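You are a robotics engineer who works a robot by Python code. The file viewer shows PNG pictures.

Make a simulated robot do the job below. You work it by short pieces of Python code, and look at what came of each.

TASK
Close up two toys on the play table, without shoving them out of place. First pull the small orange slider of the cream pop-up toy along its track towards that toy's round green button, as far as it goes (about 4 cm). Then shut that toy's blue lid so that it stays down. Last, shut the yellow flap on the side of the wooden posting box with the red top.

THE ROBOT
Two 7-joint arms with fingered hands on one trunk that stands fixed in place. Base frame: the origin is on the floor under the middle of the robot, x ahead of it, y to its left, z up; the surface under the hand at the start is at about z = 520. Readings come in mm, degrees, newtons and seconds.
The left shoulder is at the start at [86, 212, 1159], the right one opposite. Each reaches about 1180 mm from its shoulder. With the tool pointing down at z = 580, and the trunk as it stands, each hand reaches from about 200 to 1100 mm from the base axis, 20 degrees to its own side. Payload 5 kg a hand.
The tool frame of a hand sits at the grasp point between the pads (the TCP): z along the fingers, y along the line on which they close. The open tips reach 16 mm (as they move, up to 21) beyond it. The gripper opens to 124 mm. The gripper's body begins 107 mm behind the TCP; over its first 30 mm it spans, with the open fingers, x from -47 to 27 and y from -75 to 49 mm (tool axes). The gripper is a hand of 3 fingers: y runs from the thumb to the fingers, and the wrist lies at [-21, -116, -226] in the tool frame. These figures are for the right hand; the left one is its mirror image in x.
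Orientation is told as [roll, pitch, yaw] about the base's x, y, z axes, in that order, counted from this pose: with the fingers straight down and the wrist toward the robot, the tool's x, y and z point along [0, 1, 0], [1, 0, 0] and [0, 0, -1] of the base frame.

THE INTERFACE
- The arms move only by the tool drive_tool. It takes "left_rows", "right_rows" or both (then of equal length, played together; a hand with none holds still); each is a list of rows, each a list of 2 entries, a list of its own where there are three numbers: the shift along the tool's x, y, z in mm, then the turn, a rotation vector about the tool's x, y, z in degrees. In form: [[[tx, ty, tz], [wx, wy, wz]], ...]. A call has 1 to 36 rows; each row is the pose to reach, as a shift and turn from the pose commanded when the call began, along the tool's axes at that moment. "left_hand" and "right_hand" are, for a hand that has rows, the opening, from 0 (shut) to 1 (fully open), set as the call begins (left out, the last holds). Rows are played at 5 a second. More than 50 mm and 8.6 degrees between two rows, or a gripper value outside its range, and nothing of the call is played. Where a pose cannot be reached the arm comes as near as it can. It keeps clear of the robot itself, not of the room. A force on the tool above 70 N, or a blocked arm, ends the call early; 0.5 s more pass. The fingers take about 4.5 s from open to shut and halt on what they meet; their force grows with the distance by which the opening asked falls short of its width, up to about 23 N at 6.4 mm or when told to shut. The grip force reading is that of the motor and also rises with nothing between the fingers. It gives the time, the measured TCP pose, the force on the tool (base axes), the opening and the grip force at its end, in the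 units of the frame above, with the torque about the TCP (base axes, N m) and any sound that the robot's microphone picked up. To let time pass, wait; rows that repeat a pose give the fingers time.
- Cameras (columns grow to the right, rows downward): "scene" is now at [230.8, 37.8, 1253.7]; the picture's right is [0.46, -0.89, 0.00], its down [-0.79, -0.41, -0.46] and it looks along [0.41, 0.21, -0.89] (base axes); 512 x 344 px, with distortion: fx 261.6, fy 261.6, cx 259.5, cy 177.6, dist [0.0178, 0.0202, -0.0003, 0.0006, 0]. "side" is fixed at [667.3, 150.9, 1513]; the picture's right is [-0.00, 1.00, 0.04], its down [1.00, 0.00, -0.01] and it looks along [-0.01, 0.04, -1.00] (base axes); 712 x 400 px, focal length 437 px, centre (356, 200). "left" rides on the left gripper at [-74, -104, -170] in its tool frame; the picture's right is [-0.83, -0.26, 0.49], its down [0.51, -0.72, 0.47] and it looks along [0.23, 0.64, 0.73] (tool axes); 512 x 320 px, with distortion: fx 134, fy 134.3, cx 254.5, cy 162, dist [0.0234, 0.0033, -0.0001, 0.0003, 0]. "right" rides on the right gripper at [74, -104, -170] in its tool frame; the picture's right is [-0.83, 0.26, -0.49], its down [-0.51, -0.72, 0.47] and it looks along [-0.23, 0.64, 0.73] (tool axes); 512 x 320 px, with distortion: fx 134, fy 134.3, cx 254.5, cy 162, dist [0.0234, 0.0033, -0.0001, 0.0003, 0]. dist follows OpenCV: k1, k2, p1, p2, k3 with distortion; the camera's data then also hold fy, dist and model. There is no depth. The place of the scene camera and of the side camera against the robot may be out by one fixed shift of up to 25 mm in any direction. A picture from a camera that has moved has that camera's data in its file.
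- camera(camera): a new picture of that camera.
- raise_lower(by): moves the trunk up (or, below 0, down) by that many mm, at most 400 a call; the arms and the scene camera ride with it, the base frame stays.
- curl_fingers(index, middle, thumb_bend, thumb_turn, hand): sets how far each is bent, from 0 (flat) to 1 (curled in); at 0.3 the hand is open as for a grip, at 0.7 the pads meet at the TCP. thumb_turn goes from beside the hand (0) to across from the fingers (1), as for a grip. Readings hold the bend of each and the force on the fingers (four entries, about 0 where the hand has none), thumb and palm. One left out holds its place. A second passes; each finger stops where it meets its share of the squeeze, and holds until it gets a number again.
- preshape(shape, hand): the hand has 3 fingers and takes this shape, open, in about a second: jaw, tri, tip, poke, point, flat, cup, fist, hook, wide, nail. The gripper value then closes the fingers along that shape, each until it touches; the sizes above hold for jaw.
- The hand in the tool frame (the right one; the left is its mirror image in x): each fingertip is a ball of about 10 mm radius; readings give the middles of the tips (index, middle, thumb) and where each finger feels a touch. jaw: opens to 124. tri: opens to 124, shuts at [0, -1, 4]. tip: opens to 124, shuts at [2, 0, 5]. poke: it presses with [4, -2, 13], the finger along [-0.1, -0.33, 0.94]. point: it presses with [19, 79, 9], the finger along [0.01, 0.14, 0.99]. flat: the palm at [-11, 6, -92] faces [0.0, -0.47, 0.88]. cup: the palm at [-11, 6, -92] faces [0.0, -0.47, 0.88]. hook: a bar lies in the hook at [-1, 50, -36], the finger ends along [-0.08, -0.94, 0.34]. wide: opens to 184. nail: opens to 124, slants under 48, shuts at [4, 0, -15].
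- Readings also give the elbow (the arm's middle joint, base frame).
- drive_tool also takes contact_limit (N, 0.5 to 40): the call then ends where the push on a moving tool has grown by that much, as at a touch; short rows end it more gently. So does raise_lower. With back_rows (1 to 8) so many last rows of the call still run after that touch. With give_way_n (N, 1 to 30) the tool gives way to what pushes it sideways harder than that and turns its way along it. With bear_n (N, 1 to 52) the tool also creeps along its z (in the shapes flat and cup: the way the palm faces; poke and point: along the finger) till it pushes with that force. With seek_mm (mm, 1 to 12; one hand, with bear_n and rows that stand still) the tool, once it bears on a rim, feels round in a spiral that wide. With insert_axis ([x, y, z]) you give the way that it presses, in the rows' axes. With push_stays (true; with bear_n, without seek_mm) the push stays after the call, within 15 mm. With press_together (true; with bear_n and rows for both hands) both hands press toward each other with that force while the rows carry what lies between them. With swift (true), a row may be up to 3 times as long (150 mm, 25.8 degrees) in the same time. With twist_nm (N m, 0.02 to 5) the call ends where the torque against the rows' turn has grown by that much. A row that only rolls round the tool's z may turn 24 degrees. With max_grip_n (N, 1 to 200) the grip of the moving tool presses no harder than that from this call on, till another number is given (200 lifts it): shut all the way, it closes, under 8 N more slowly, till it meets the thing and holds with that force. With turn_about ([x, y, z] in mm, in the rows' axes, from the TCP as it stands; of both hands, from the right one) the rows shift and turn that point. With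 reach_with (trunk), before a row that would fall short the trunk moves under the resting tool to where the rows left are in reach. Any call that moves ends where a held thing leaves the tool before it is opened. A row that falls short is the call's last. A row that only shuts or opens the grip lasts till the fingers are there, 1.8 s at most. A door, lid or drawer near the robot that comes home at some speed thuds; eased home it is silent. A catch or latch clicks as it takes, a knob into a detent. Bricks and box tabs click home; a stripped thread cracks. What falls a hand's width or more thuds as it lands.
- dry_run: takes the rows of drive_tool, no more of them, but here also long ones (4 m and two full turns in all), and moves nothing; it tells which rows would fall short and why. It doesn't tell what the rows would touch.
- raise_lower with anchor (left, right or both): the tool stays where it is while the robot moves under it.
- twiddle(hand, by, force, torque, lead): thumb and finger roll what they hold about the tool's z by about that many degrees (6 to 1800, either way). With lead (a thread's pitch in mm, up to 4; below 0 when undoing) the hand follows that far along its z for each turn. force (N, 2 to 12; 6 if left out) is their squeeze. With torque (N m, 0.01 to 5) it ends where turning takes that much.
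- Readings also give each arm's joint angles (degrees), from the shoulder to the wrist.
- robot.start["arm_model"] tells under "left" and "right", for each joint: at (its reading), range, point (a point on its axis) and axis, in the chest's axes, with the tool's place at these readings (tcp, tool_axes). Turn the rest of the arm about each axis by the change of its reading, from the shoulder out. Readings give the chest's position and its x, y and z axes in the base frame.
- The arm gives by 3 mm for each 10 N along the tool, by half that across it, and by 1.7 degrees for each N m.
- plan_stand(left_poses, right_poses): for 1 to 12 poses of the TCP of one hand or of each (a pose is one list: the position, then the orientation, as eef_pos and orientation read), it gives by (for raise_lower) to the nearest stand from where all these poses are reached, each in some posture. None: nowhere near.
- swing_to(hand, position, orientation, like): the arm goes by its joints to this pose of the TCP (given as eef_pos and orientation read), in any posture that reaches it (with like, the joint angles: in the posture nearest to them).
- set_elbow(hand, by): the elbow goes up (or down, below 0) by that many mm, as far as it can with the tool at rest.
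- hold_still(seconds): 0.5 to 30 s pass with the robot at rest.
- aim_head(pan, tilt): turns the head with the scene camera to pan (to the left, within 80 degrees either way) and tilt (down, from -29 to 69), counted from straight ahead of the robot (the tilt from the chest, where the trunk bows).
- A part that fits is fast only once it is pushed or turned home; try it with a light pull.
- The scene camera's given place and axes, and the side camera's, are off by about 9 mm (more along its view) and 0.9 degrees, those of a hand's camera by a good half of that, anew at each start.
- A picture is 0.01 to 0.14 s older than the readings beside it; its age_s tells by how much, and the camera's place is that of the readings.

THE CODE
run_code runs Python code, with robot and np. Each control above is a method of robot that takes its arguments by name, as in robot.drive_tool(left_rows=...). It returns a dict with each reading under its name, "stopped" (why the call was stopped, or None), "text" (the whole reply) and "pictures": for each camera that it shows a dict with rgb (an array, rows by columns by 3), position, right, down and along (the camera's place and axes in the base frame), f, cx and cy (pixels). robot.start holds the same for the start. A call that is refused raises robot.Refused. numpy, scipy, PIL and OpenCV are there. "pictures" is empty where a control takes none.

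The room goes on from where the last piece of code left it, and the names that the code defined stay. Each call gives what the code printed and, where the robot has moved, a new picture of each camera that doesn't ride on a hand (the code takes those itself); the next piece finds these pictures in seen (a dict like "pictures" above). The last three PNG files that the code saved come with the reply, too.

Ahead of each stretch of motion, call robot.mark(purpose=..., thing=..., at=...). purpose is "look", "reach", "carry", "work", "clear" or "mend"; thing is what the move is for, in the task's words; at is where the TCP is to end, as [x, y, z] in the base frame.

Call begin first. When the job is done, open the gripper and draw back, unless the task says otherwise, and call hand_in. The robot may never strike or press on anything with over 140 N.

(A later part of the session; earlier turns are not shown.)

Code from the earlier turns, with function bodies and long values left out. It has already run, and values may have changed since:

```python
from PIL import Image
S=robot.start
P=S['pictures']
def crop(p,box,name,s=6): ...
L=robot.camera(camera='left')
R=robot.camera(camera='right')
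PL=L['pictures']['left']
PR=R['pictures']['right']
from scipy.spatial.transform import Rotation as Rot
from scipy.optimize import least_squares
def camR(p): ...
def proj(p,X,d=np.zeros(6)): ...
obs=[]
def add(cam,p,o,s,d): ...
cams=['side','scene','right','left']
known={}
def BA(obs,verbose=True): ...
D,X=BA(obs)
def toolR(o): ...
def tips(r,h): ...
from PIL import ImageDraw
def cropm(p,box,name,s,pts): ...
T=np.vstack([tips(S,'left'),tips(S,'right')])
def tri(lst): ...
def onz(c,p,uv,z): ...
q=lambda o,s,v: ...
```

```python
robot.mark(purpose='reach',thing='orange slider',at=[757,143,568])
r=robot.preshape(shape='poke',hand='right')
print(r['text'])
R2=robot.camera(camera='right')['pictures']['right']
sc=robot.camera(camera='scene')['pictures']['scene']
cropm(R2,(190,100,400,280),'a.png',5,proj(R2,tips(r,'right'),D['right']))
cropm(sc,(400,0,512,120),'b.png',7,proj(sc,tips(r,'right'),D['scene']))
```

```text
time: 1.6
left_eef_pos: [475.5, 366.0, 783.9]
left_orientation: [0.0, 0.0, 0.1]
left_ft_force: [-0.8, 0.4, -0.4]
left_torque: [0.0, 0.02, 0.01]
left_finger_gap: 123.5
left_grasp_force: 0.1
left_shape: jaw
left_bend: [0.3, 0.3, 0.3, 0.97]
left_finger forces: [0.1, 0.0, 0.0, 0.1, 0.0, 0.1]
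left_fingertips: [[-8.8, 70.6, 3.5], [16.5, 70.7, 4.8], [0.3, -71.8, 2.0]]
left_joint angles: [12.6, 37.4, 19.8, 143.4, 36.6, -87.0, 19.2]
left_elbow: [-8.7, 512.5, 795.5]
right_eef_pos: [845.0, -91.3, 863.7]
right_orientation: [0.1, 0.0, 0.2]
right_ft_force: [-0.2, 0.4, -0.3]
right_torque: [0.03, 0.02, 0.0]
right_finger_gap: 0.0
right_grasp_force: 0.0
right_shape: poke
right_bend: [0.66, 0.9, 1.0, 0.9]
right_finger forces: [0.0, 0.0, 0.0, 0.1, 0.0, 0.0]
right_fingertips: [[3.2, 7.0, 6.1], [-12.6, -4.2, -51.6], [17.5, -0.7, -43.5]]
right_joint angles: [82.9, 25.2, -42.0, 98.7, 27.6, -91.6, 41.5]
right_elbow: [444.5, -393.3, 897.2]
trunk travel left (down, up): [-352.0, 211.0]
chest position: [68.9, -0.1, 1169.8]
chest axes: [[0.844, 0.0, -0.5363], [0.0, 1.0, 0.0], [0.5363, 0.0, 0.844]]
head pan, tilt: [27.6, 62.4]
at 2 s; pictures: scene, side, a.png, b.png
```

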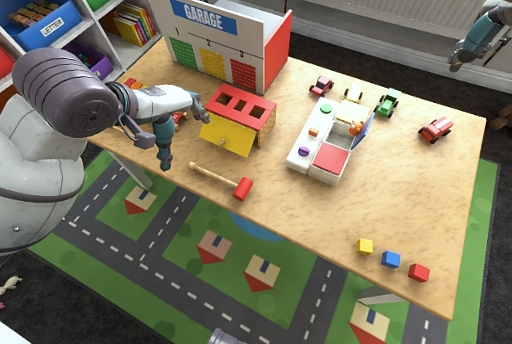

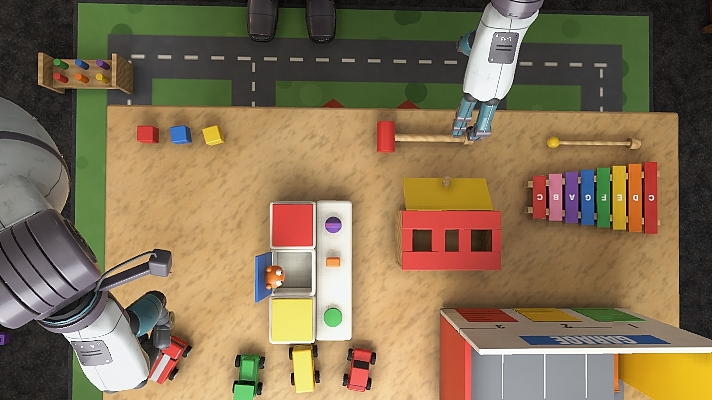

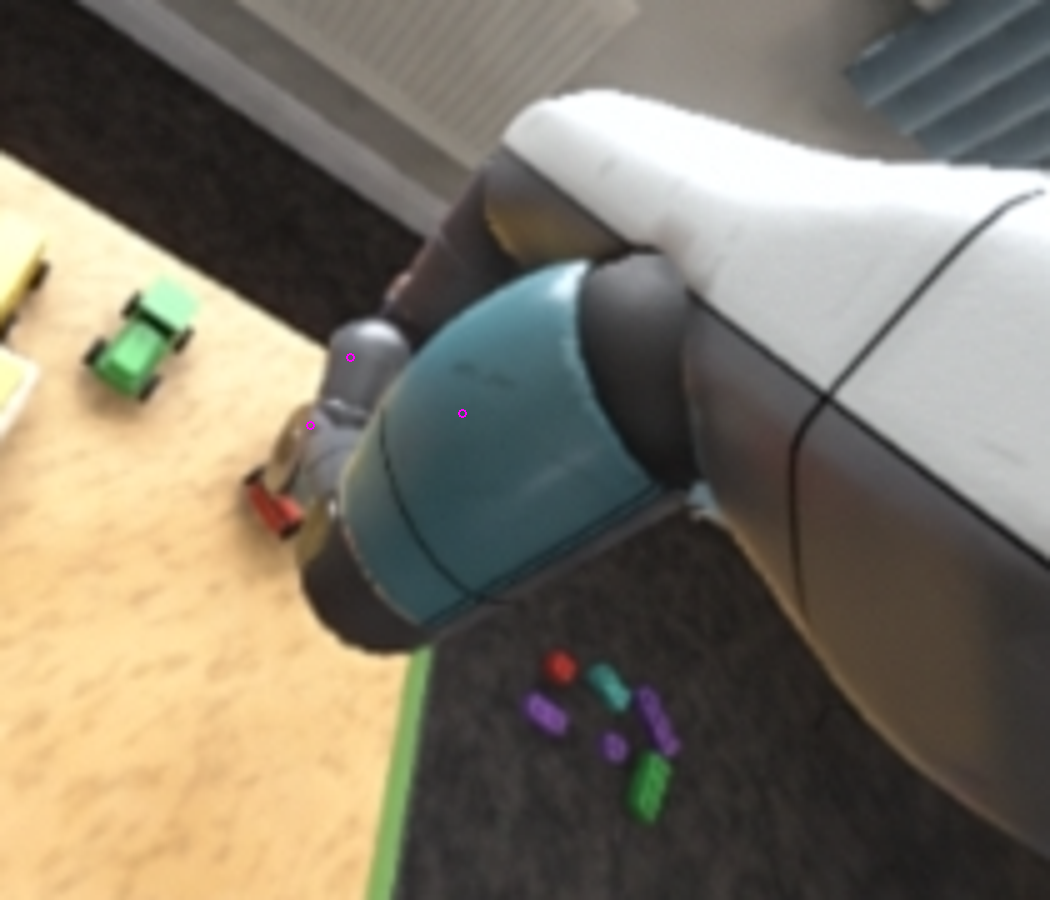

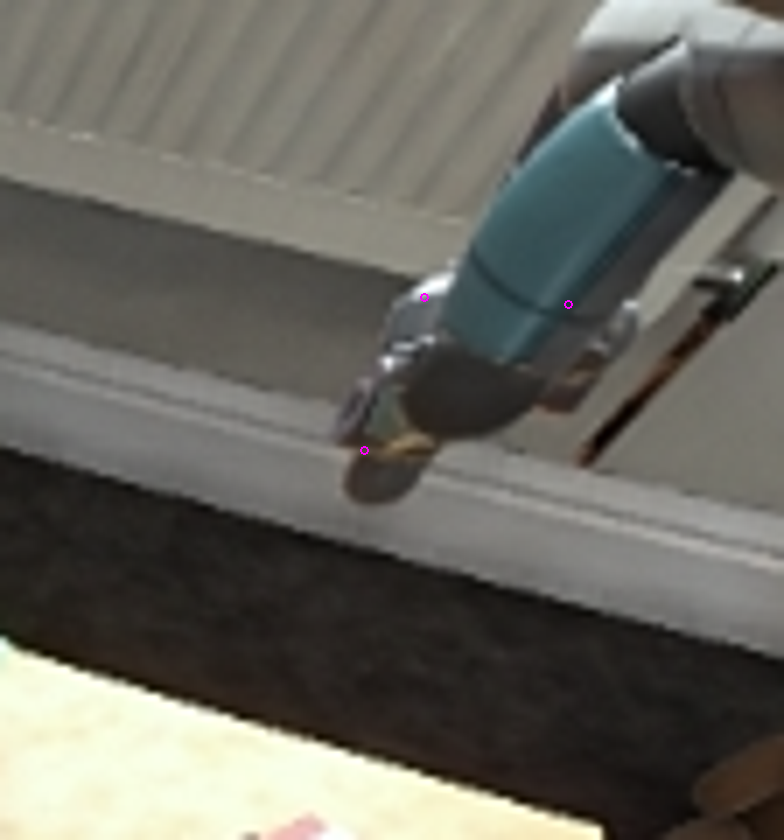

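```python
def totool(r,h,x): return toolR(r[h+'_orientation']).T@(np.array(x)-np.array(r[h+'_eef_pos']))
def tri(lst,x0=[800,0,700]):
    f=lambda x:np.concatenate([proj(p,x,D[c])[0]-np.array(uv) for c,p,uv in lst])
    s=least_squares(f,x0);return s.x.round(1),np.abs(s.fun).max().round(2)
for n,a,b in [('mcp',(375,580),(472,385)),('ip',(325,455),(385,405)),('ttip',(370,355),(425,312)),('base',(650,340),(670,115))]:
    x,e=tri([('right',R2,q((190,100),5,a)),('scene',sc,q((400,0),7,b))],[820,-80,890]);print(n,totool(r,'right',x).round(1),e)
cropm(seen['side'],(100,250,220,400),'a.png',7,proj(seen['side'],tips(r,'right'),D['side']))
```

```text
mcp [  5.6 -55.5 -57.5] 0.64
ip [  9.8 -17.9 -23.9] 1.36
ttip [ 10.1  10.7 -33.6] 1.51
base [   4.7  -30.7 -116.6] 4.27
at 2 s; pictures: a.png
```

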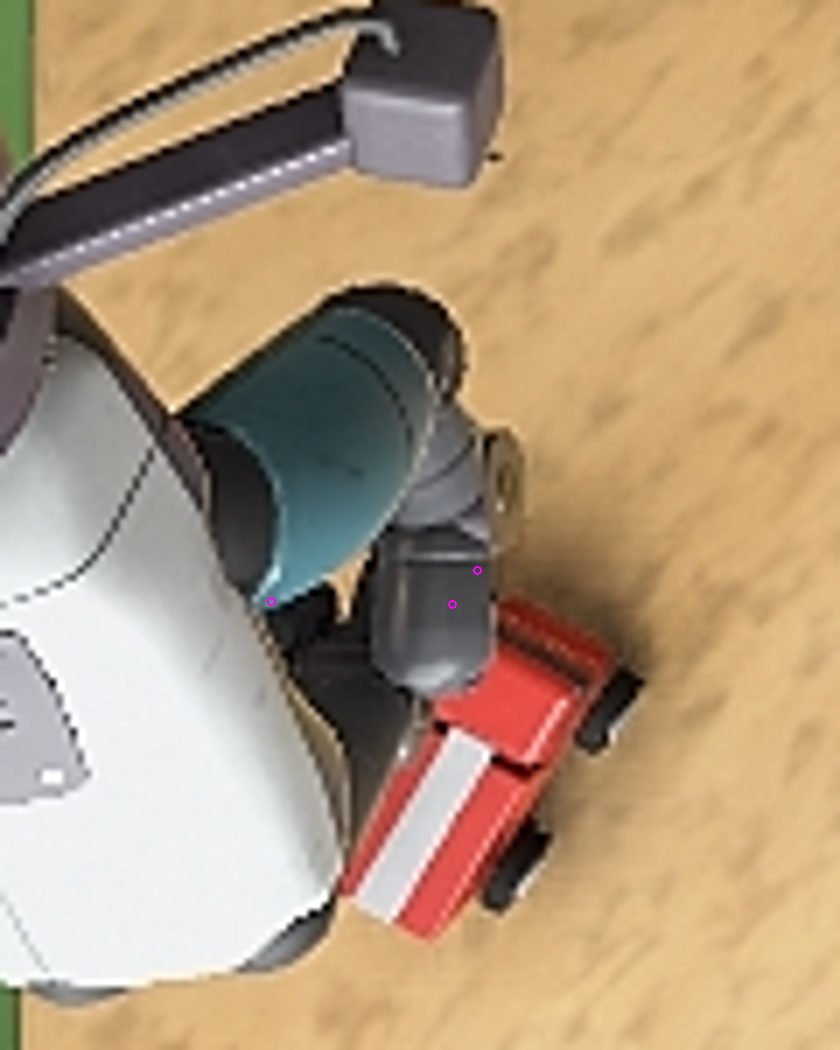

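```python
from scipy.spatial.transform import Slerp
from scipy.interpolate import CubicSpline
def pose(r,h): return np.array(r[h+'_eef_pos'],float),toolR(r[h+'_orientation'])
def rows_of(p0,R0,ps,Rs):
    return [[(R0.T@(np.array(p)-p0)).round(2).tolist(),np.degrees(Rot.from_matrix(R0.T@Rm).as_rotvec()).round(2).tolist()] for p,Rm in zip(ps,Rs)]
def path(r,h,way,ori,step=38,ease=True):
    p0,R0=pose(r,h);W=np.vstack([p0]+[np.array(w,float) for w in way]);R1=toolR(ori)
    d=np.r_[0,np.cumsum(np.linalg.norm(np.diff(W,axis=0),axis=1))]
    cs=CubicSpline(d,W,bc_type='natural')
    ang=np.degrees(Rot.from_matrix(R0.T@R1).magnitude())
    k=1.3 if ease else 1
    n=int(max(1,np.ceil(k*d[-1]/step),np.ceil(k*ang/7.5)))
    t=np.arange(1,n+1)/n
    if ease: t=0.4*t+0.6*(3*t*t-2*t**3)
    t=np.clip(t,0,1)
    ps=cs(t*d[-1]);Rs=Slerp([0,1],Rot.from_matrix([R0,R1]))(t).as_matrix()
    return rows_of(p0,R0,ps,Rs),ps
def show(r,h):
    print('t',r['time'],'stopped',r['stopped'])
    for k in ['eef_pos','orientation','ft_force','torque','finger forces','fingertips','joint angles']: print(' ',k,r[h+'_'+k])
    for l in r['text'].split('\n'):
        if not l.startswith(('left_','right_','time','chest','trunk','head')) or 'touch' in l or 'mean' in l: print('  >',l)
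ori=[0,-15,0]
rows,ps=path(r,'right',[[800,60,750],[752,143,615]],ori)
print(ps.round())
p0,R0=pose(r,'right')
dr=robot.dry_run(right_rows=rows+rows_of(p0,R0,[[752,143,568],[810,143,568]],[toolR(ori)]*2));print(dr['text'])
```

```text
[[842. -79. 856.]
 [837. -61. 845.]
 [831. -39. 831.]
 [825. -14. 814.]
 [817.  13. 794.]
 [808.  38. 772.]
 [799.  62. 748.]
 [789.  83. 721.]
 [780. 100. 694.]
 [771. 115. 669.]
 [763. 127. 646.]
 [756. 137. 628.]
 [752. 143. 615.]]
every row is in reach
right fingertips at the last pose, as now bent (base frame): [[819.0, 146.0, 563.0], [794.0, 130.0, 616.0], [799.0, 160.0, 609.0]]
at 2 s; pictures: scene, side
```

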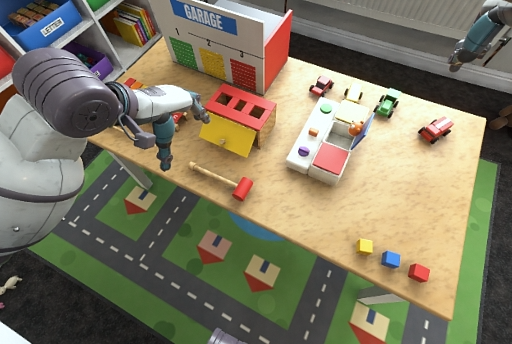

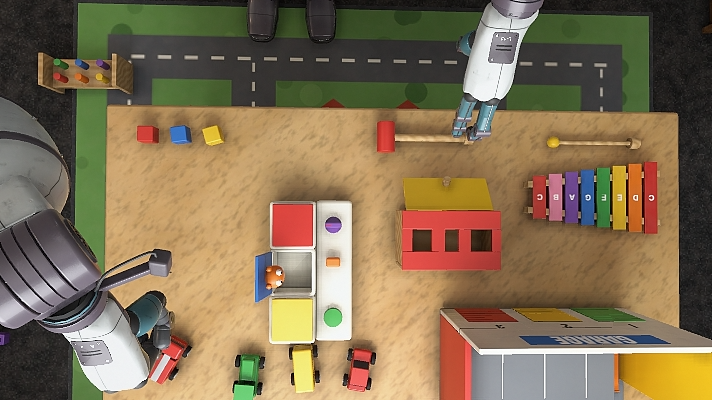

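```python
robot.mark(purpose='reach',thing='orange slider',at=[752,143,615])
r=robot.drive_tool(right_rows=rows);show(r,'right')
def snap(*cs): return [robot.camera(camera=c)['pictures'][c] for c in cs]
R3,sc3,sd3,L3=snap('right','scene','side','left')
cropm(R3,(130,100,380,320),'a.png',5,proj(R3,np.vstack([tips(r,'right')[:1]]+[X[k] for k in ['slider','green','purple','r01','r11','r00','r10','t10']]),D['right']))
cropm(sc3,(270,85,390,195),'b.png',9,proj(sc3,tips(r,'right')[:1],D['scene']))
cropm(R3,(0,0,512,320),'c.png',3,proj(R3,np.vstack([X[k] for k in ['t10','t00','t11']]),D['right']))
```

```text
t 4.7 stopped None
  eef_pos [754.9, 144.1, 615.4]
  orientation [-0.1, -15.0, -0.2]
  ft_force [0.1, 0.0, 1.0]
  torque [-0.01, -0.02, 0.06]
  finger forces [0.0, 0.0, 0.0, 0.0, 0.1, 0.0]
  fingertips [[4.2, 1.9, 3.8], [-13.0, -4.0, -57.3], [8.3, -4.1, -50.3]]
  joint angles [66.5, 9.7, -63.4, 90.8, -12.3, -74.7, 66.7]
  > right joints allow a turn about the tool's z of: [110.0, -240.0]
at 5 s; pictures: scene, side, a.png, b.png, c.png
```

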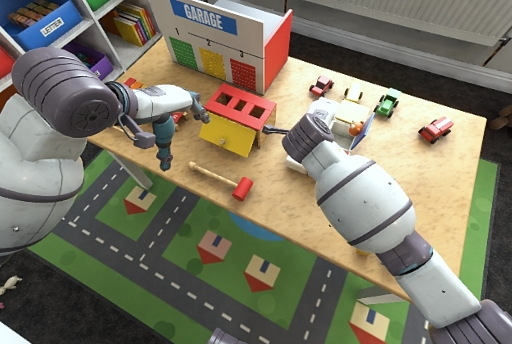

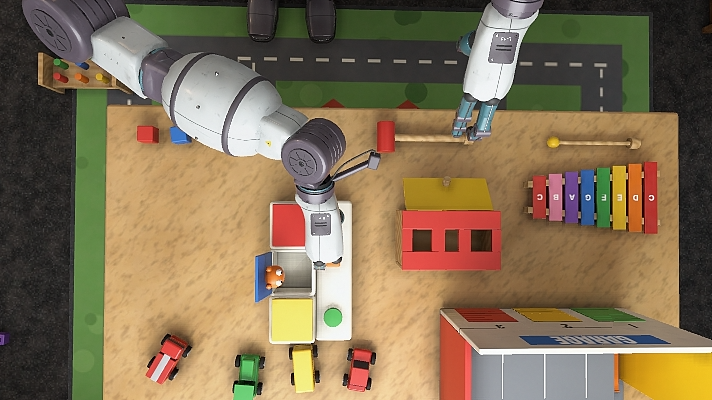

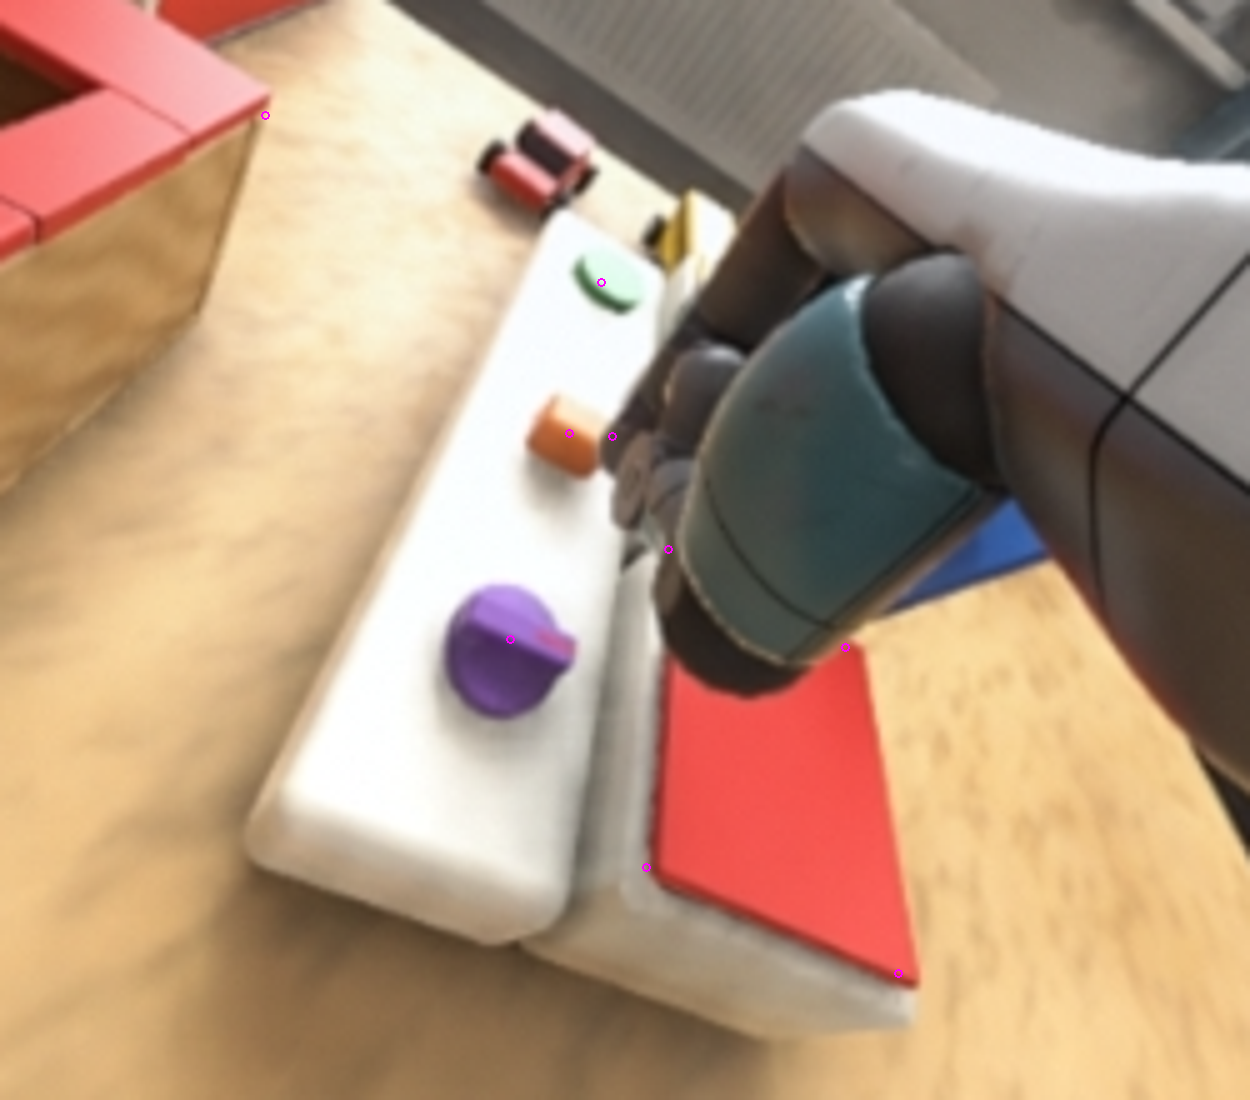

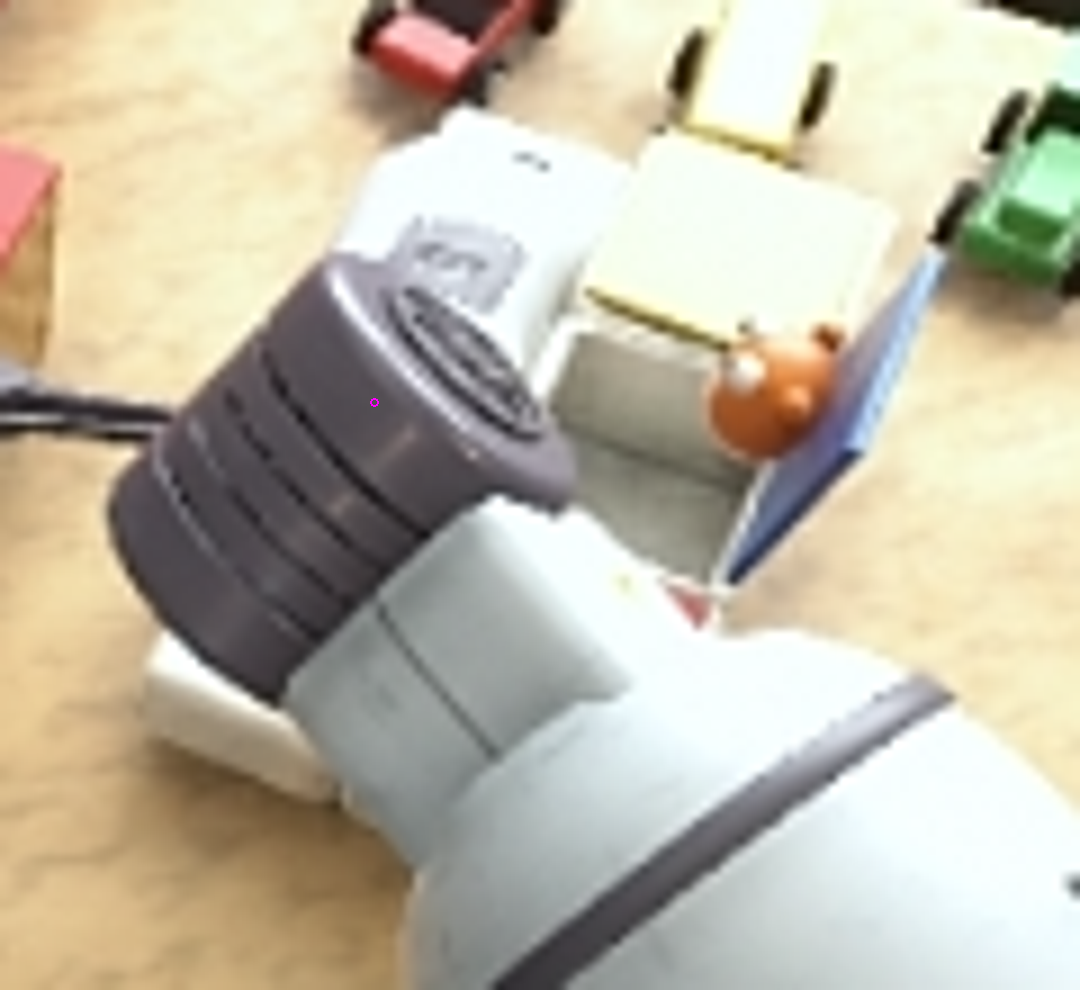

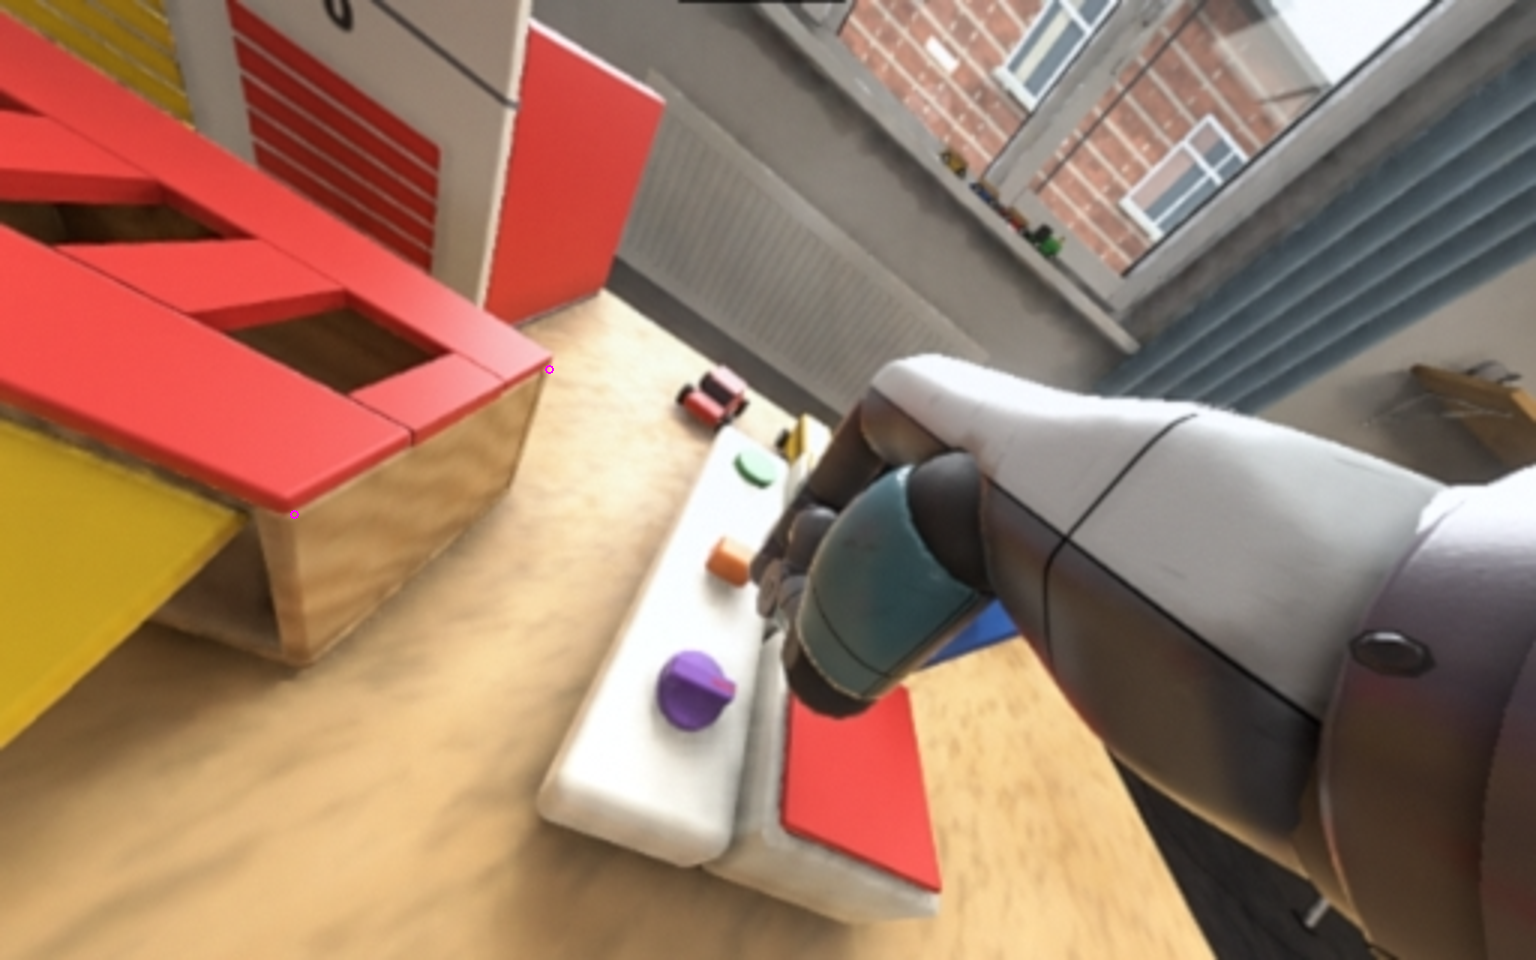

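```python
obs=[o for o in obs if o[2] not in('t01','purple')]
add('right',R3,(130,100),5,dict(green=(612,277),slider=(580,425),r01=(657,873),r00=(919,985),r10=(863,645),t10=(270,97),foot10=(203,313),purpletop=(525,620)))
add('right',R3,(0,0),3,dict(t00=(290,496),foot00=(303,668)))
add('side',P['side'],(240,160),5,dict(foot10=(781,518),purpletop=(467,327)))
add('right',PR,(0,130),6,dict(foot10=(298,297),purpletop=(378,655)))
add('scene',P['scene'],(180,60),6,dict(foot10=(574,385),foot00=(477,535)))
D,X=BA(obs)
# deck top edge and knob base
for z in (548,552,556,560):
    print(z,'knob base',onz('right',R3,q((130,100),5,(500,655)),z),'slider foot',onz('right',R3,q((130,100),5,(527,447)),z),onz('right',R3,q((130,100),5,(585,480)),z),'deck',onz('right',R3,q((130,100),5,(283,800)),z))
cropm(sd3,(280,170,380,300),'a.png',8,proj(sd3,tips(r,'right')[:1],D['side']))
cropm(L3,(260,50,390,160),'b.png',8,proj(L3,tips(r,'right')[:1],D['left']))
cropm(R3,(210,150,290,250),'c.png',10,proj(R3,tips(r,'right')[:1],D['right']))
```

```text
side [ 6.07  3.69 18.12 -0.29 -0.13 -0.04]
scene [ -7.52 -11.95  10.46  -0.43   0.74  -0.65]
right [ 1.57  5.5   1.15 -0.01  0.61  0.21]
left [-0.99  0.26 -2.5  -0.03  0.65 -0.01]
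b0 [762.3   5.6 666.2]
b1 [848.6   5.8 663.8]
f0 [608.2 298.3 562.3]
f1 [608.4 478.2 560.4]
foot00 [676.7 289.8 520.3]
foot10 [794.6 287.7 523.7]
green [903.5 148.4 564.9]
knob [614.1 388.1 581.7]
purpletop [708.5 150.  576.1]
r00 [663.9  24.9 583.9]
r01 [664.1 106.2 584.1]
r10 [751.   23.6 583. ]
r11 [750.9 106.2 584.9]
slider [784.9 149.1 576.6]
t00 [678.2 288.5 624.9]
t10 [795.8 287.8 622.2]
t11 [795.9 486.6 624.6]
y00 [860.8  23.2 583.6]
y01 [861.6 105.7 583. ]
y10 [946.6  22.2 580. ]
y11 [946.3 105.8 584.4]
rms 0.20529903294274768
548 knob base [711.7 145.1 548. ] slider foot [789.2 157.8 548. ] [788.3 130.4 548. ] deck [662.5 186.4 548. ]
552 knob base [709.7 146.5 552. ] slider foot [785.6 159.  552. ] [784.7 132.1 552. ] deck [661.5 187.  552. ]
556 knob base [707.6 147.9 556. ] slider foot [782.  160.1 556. ] [781.2 133.7 556. ] deck [660.4 187.6 556. ]
560 knob base [705.6 149.3 560. ] slider foot [778.5 161.2 560. ] [777.7 135.4 560. ] deck [659.4 188.1 560. ]
at 5 s; pictures: a.png, b.png, c.png
```

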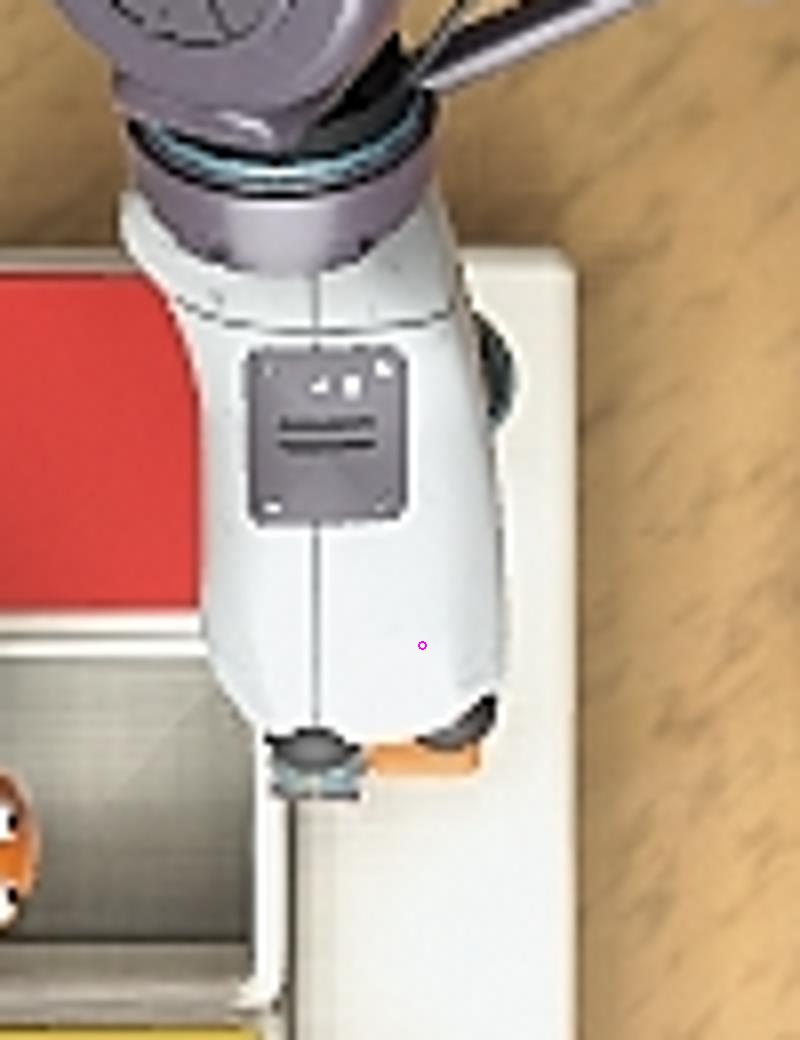

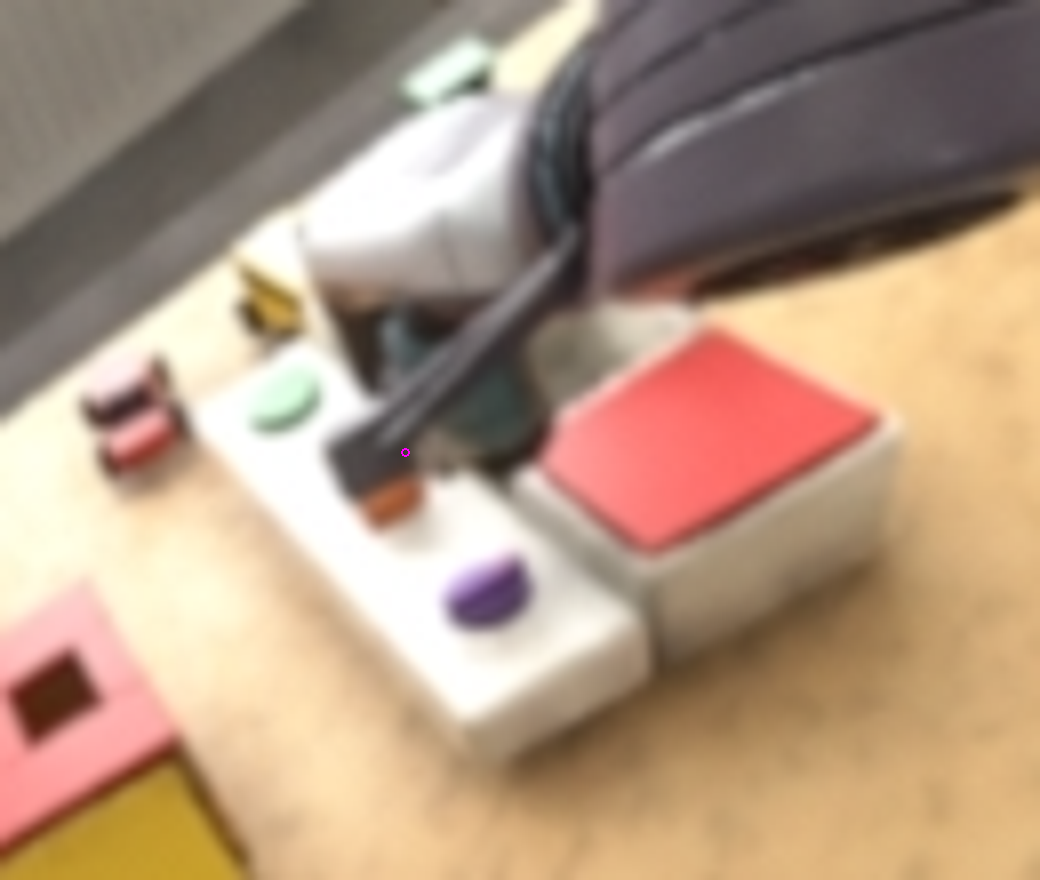

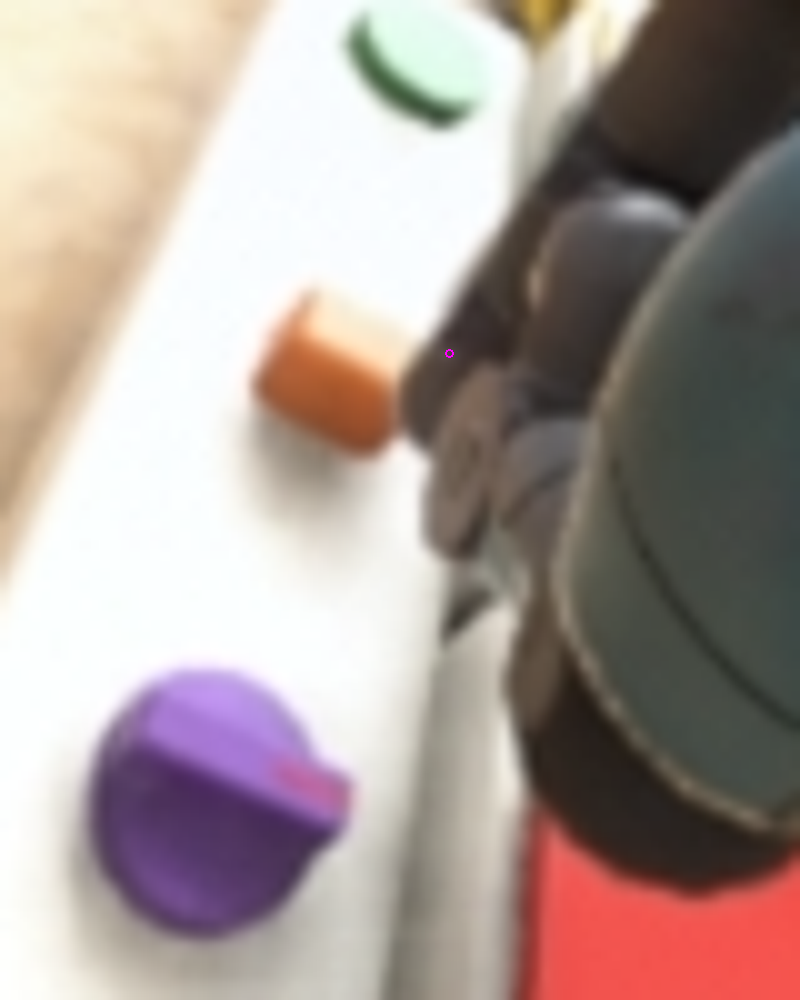

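```python
def go(r,h,pts,ori,**kw):
    p0,R0=pose(r,h)
    oris=ori if np.ndim(ori)==2 else [ori]*len(pts)
    return robot.drive_tool(**{h+'_rows':rows_of(p0,R0,pts,[toolR(o) for o in oris])},**kw)
robot.mark(purpose='reach',thing='orange slider',at=[753,145,572])
r=go(r,'right',[[753,145,600],[752,145.5,585],[752,145.5,576],[754,145.5,572]],ori,contact_limit=4);show(r,'right')
if r['stopped'] is None:
    robot.mark(purpose='work',thing='orange slider',at=[777,145,572])
    r=go(r,'right',[[x,145.5,571.5] for x in (758,763,768,773,777)],ori,contact_limit=6);show(r,'right')
R4,sd4=snap('right','side')
cropm(R4,(130,100,380,320),'a.png',5,proj(R4,np.vstack([tips(r,'right')[:1]]+[X[k] for k in ['slider','green','purpletop','r01','r00','t10']]),D['right']))
cropm(sd4,(240,160,520,360),'b.png',5,proj(sd4,np.vstack([X[k] for k in ['green','y11','y10','r00']]),D['side']))
```

```text
t 6.9 stopped None
  eef_pos [753.3, 144.3, 571.7]
  orientation [0.1, -14.8, 0.0]
  ft_force [0.7, -1.3, 0.9]
  torque [0.0, -0.04, 0.01]
  finger forces [1.9, 0.0, 0.0, 0.0, 0.0, 0.0]
  fingertips [[4.2, 1.9, 3.8], [-13.0, -4.0, -57.3], [8.3, -4.1, -50.3]]
  joint angles [64.9, 9.4, -64.4, 86.6, -14.3, -70.2, 68.8]
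  > right_touch: [[7.3, 5.5, 15.7], -, -]
  > right joints allow a turn about the tool's z of: [130.0, -240.0]
t 8.5 stopped None
  eef_pos [775.0, 148.0, 573.5]
  orientation [0.0, -15.5, 0.4]
  ft_force [-2.2, -0.1, 3.8]
  torque [0.03, -0.02, -0.01]
  finger forces [5.0, 0.0, 0.1, 0.0, 0.0, 0.1]
  fingertips [[4.2, 1.4, 3.3], [-13.0, -4.0, -57.3], [8.6, -5.3, -50.1]]
  joint angles [66.1, 8.1, -63.6, 83.2, -14.2, -67.9, 68.3]
  > right_touch: [[7.3, 6.0, 12.4], -, -]
  > right joints allow a turn about the tool's z of: [130.0, -80.0]
at 9 s; pictures: scene, side, a.png, b.png
```

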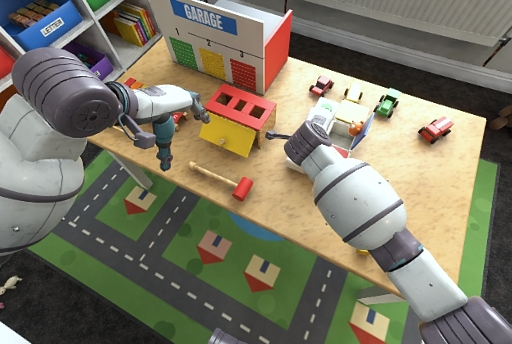

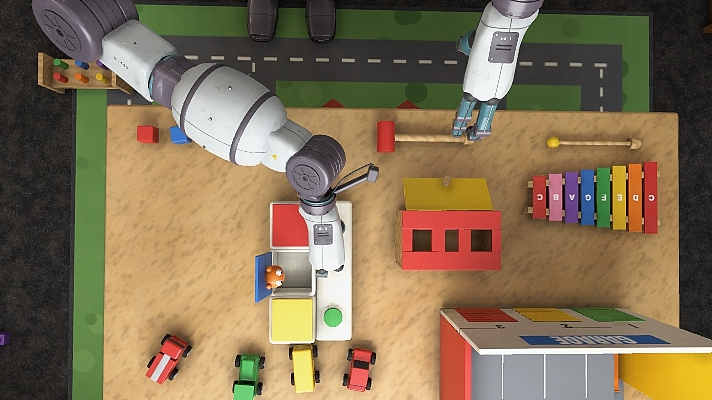

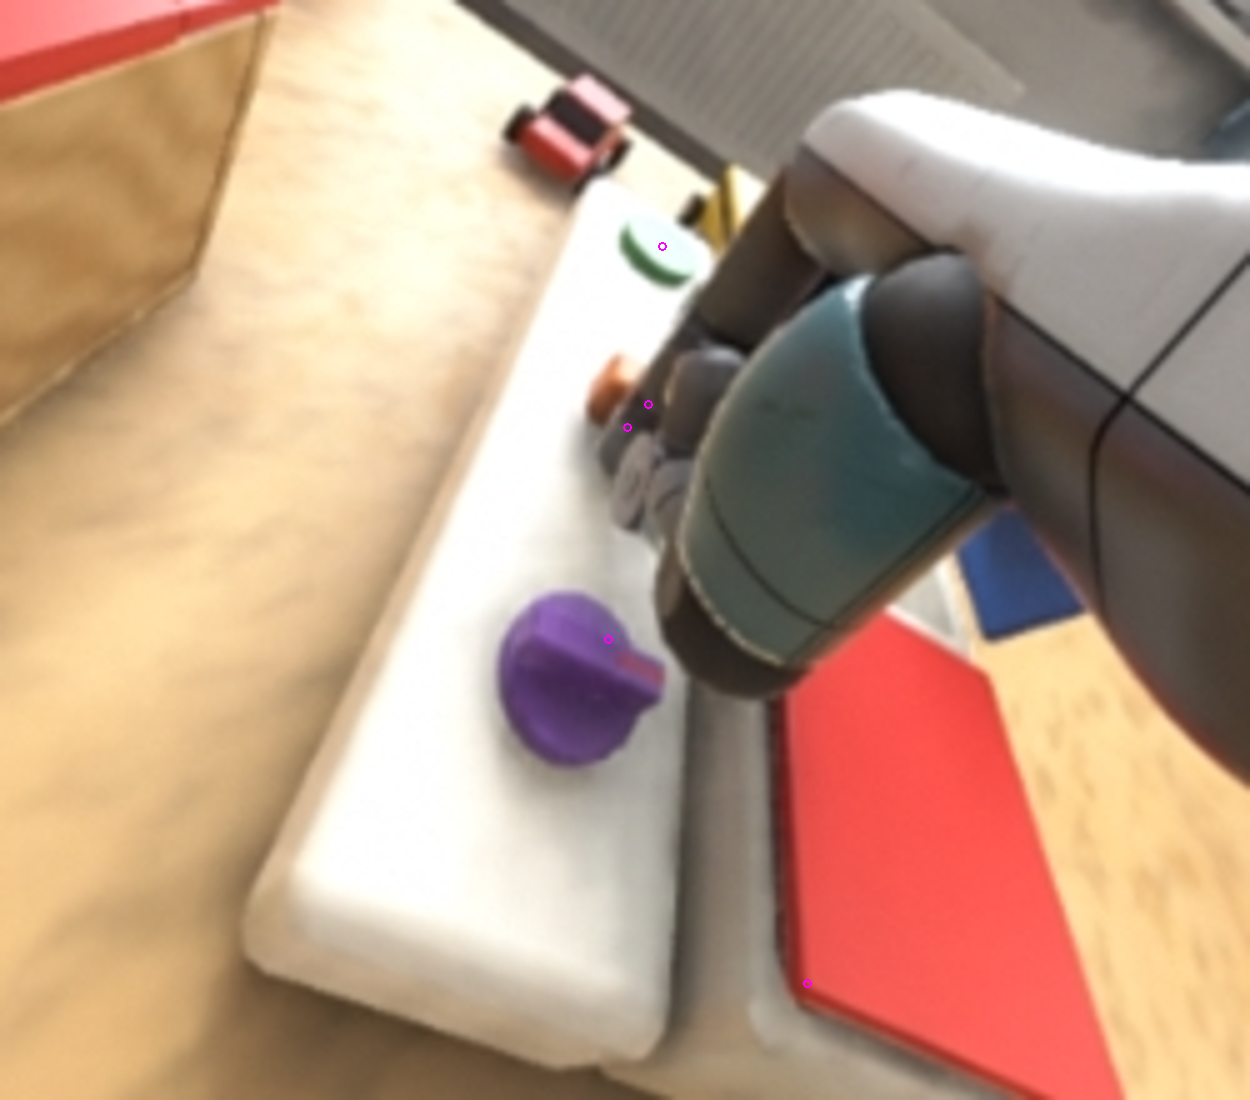

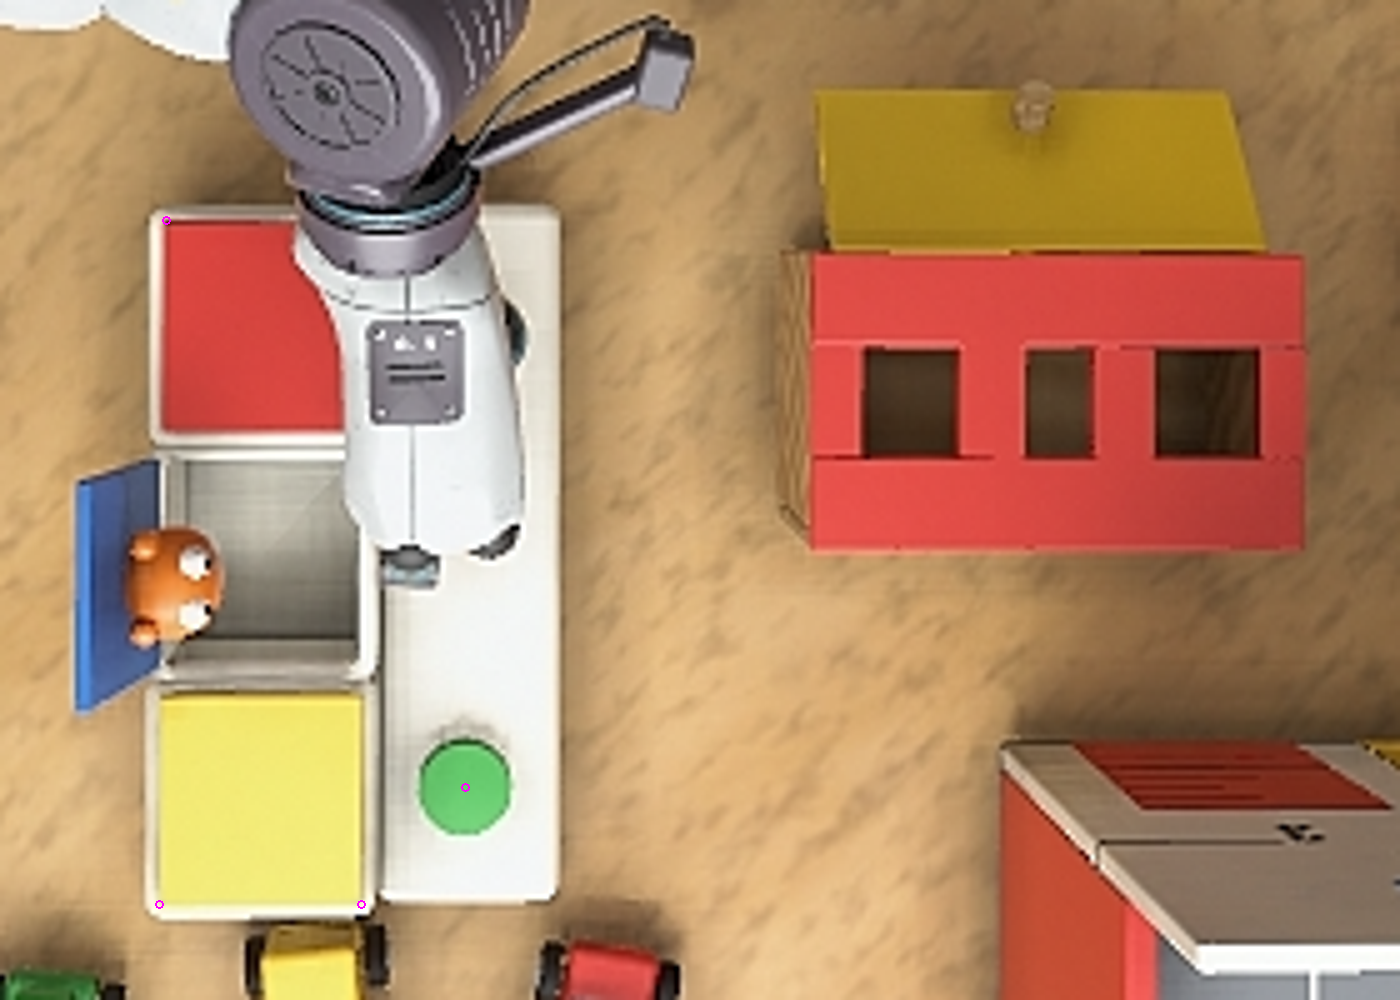

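```python
def orange(p,box):
    a=np.asarray(p['rgb']).astype(float);m=(a[...,0]>1.45*a[...,1])&(a[...,0]>2.2*a[...,2])&(a[...,0]>90)
    ys,xs=np.nonzero(m[box[1]:box[3],box[0]:box[2]]);return xs+box[0]+.5,ys+box[1]+.5
print(onz('right',R3,q((130,100),5,(527,443)),561),onz('right',R4,q((130,100),5,(586,412)),561))
print(onz('right',R3,q((130,100),5,(557,395)),576),onz('right',R4,q((130,100),5,(617,354)),576))
print(onz('right',R3,q((130,100),5,(575,645)),576),onz('right',R4,q((130,100),5,(664,680)),576))
cropm(R4,(210,140,290,240),'a.png',10,proj(R4,tips(r,'right')[:1],D['right']))
```

```text
[779.3 162.  561. ] [784.6 163.  561. ]
[793.7 161.  576. ] [799.7 163.2 576. ]
[708.6 133.9 576. ] [706.  134.7 576. ]
at 9 s; pictures: a.png
```

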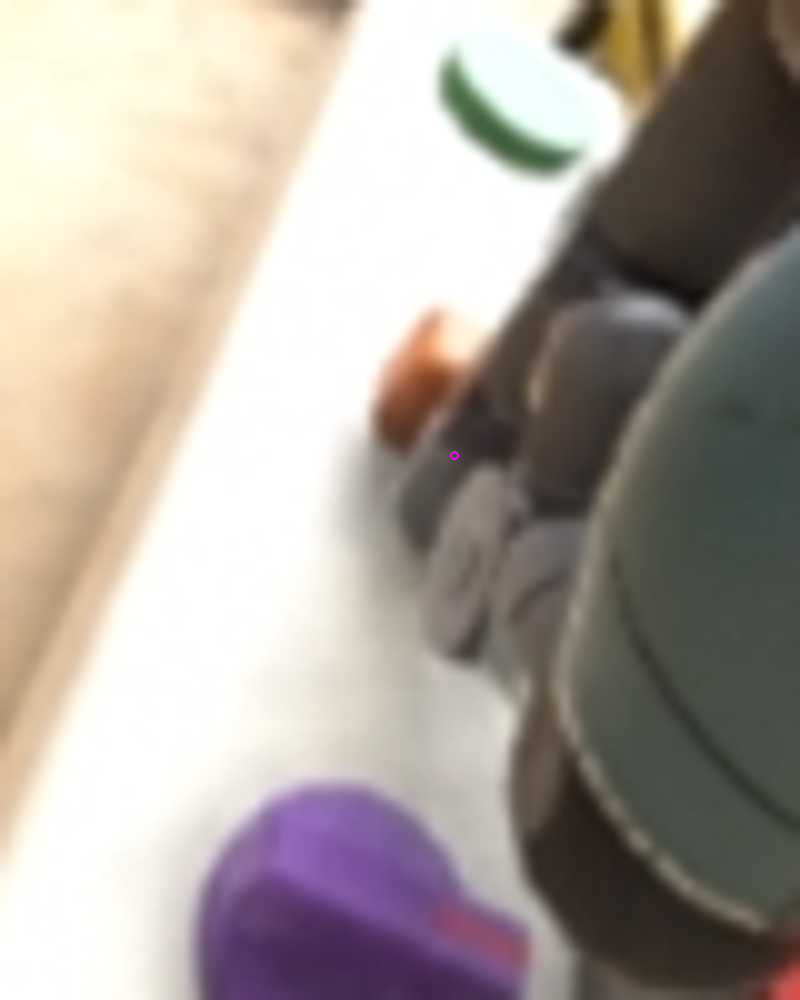

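```python
def rel(r,h,ds,**kw):
    p0,R0=pose(r,h)
    return robot.drive_tool(**{h+'_rows':[[(R0.T@np.array(d,float)).round(2).tolist(),[0,0,0]] for d in ds]},**kw)
robot.mark(purpose='work',thing='orange slider',at=[811,146,574])
r=rel(r,'right',[[4,-.3,1.2],[9,-.6,2],[14,-1,2],[19,-1,2],[24,-1,2],[28,-1,2],[31,-1,2],[33,-1,2],[35,-1,2]],contact_limit=4.5);show(r,'right')
R5,sd5=snap('right','side')
cropm(R5,(130,100,380,320),'a.png',5,proj(R5,np.vstack([tips(r,'right')[:1]]+[X[k] for k in ['green','purpletop','r01','r00','t10']]),D['right']))
cropm(sd5,(240,160,520,360),'b.png',5,proj(sd5,np.vstack([X[k] for k in ['green','y11','y10','r00']]),D['side']))
```

```text
t 10.9 stopped None
  eef_pos [809.7, 145.2, 573.0]
  orientation [-0.2, -15.5, 0.3]
  ft_force [-1.5, -0.7, -0.1]
  torque [0.01, 0.03, 0.02]
  finger forces [0.5, 0.1, 0.0, 0.0, 0.0, 0.0]
  fingertips [[4.2, 1.4, 3.3], [-13.0, -4.0, -57.3], [9.6, -4.0, -49.5]]
  joint angles [68.7, 6.9, -63.1, 78.1, -12.4, -65.0, 67.8]
  > right_touch: [[9.2, 11.3, 5.2], -, -]
  > right joints allow a turn about the tool's z of: [120.0, -80.0]
at 11 s; pictures: scene, side, a.png, b.png
```

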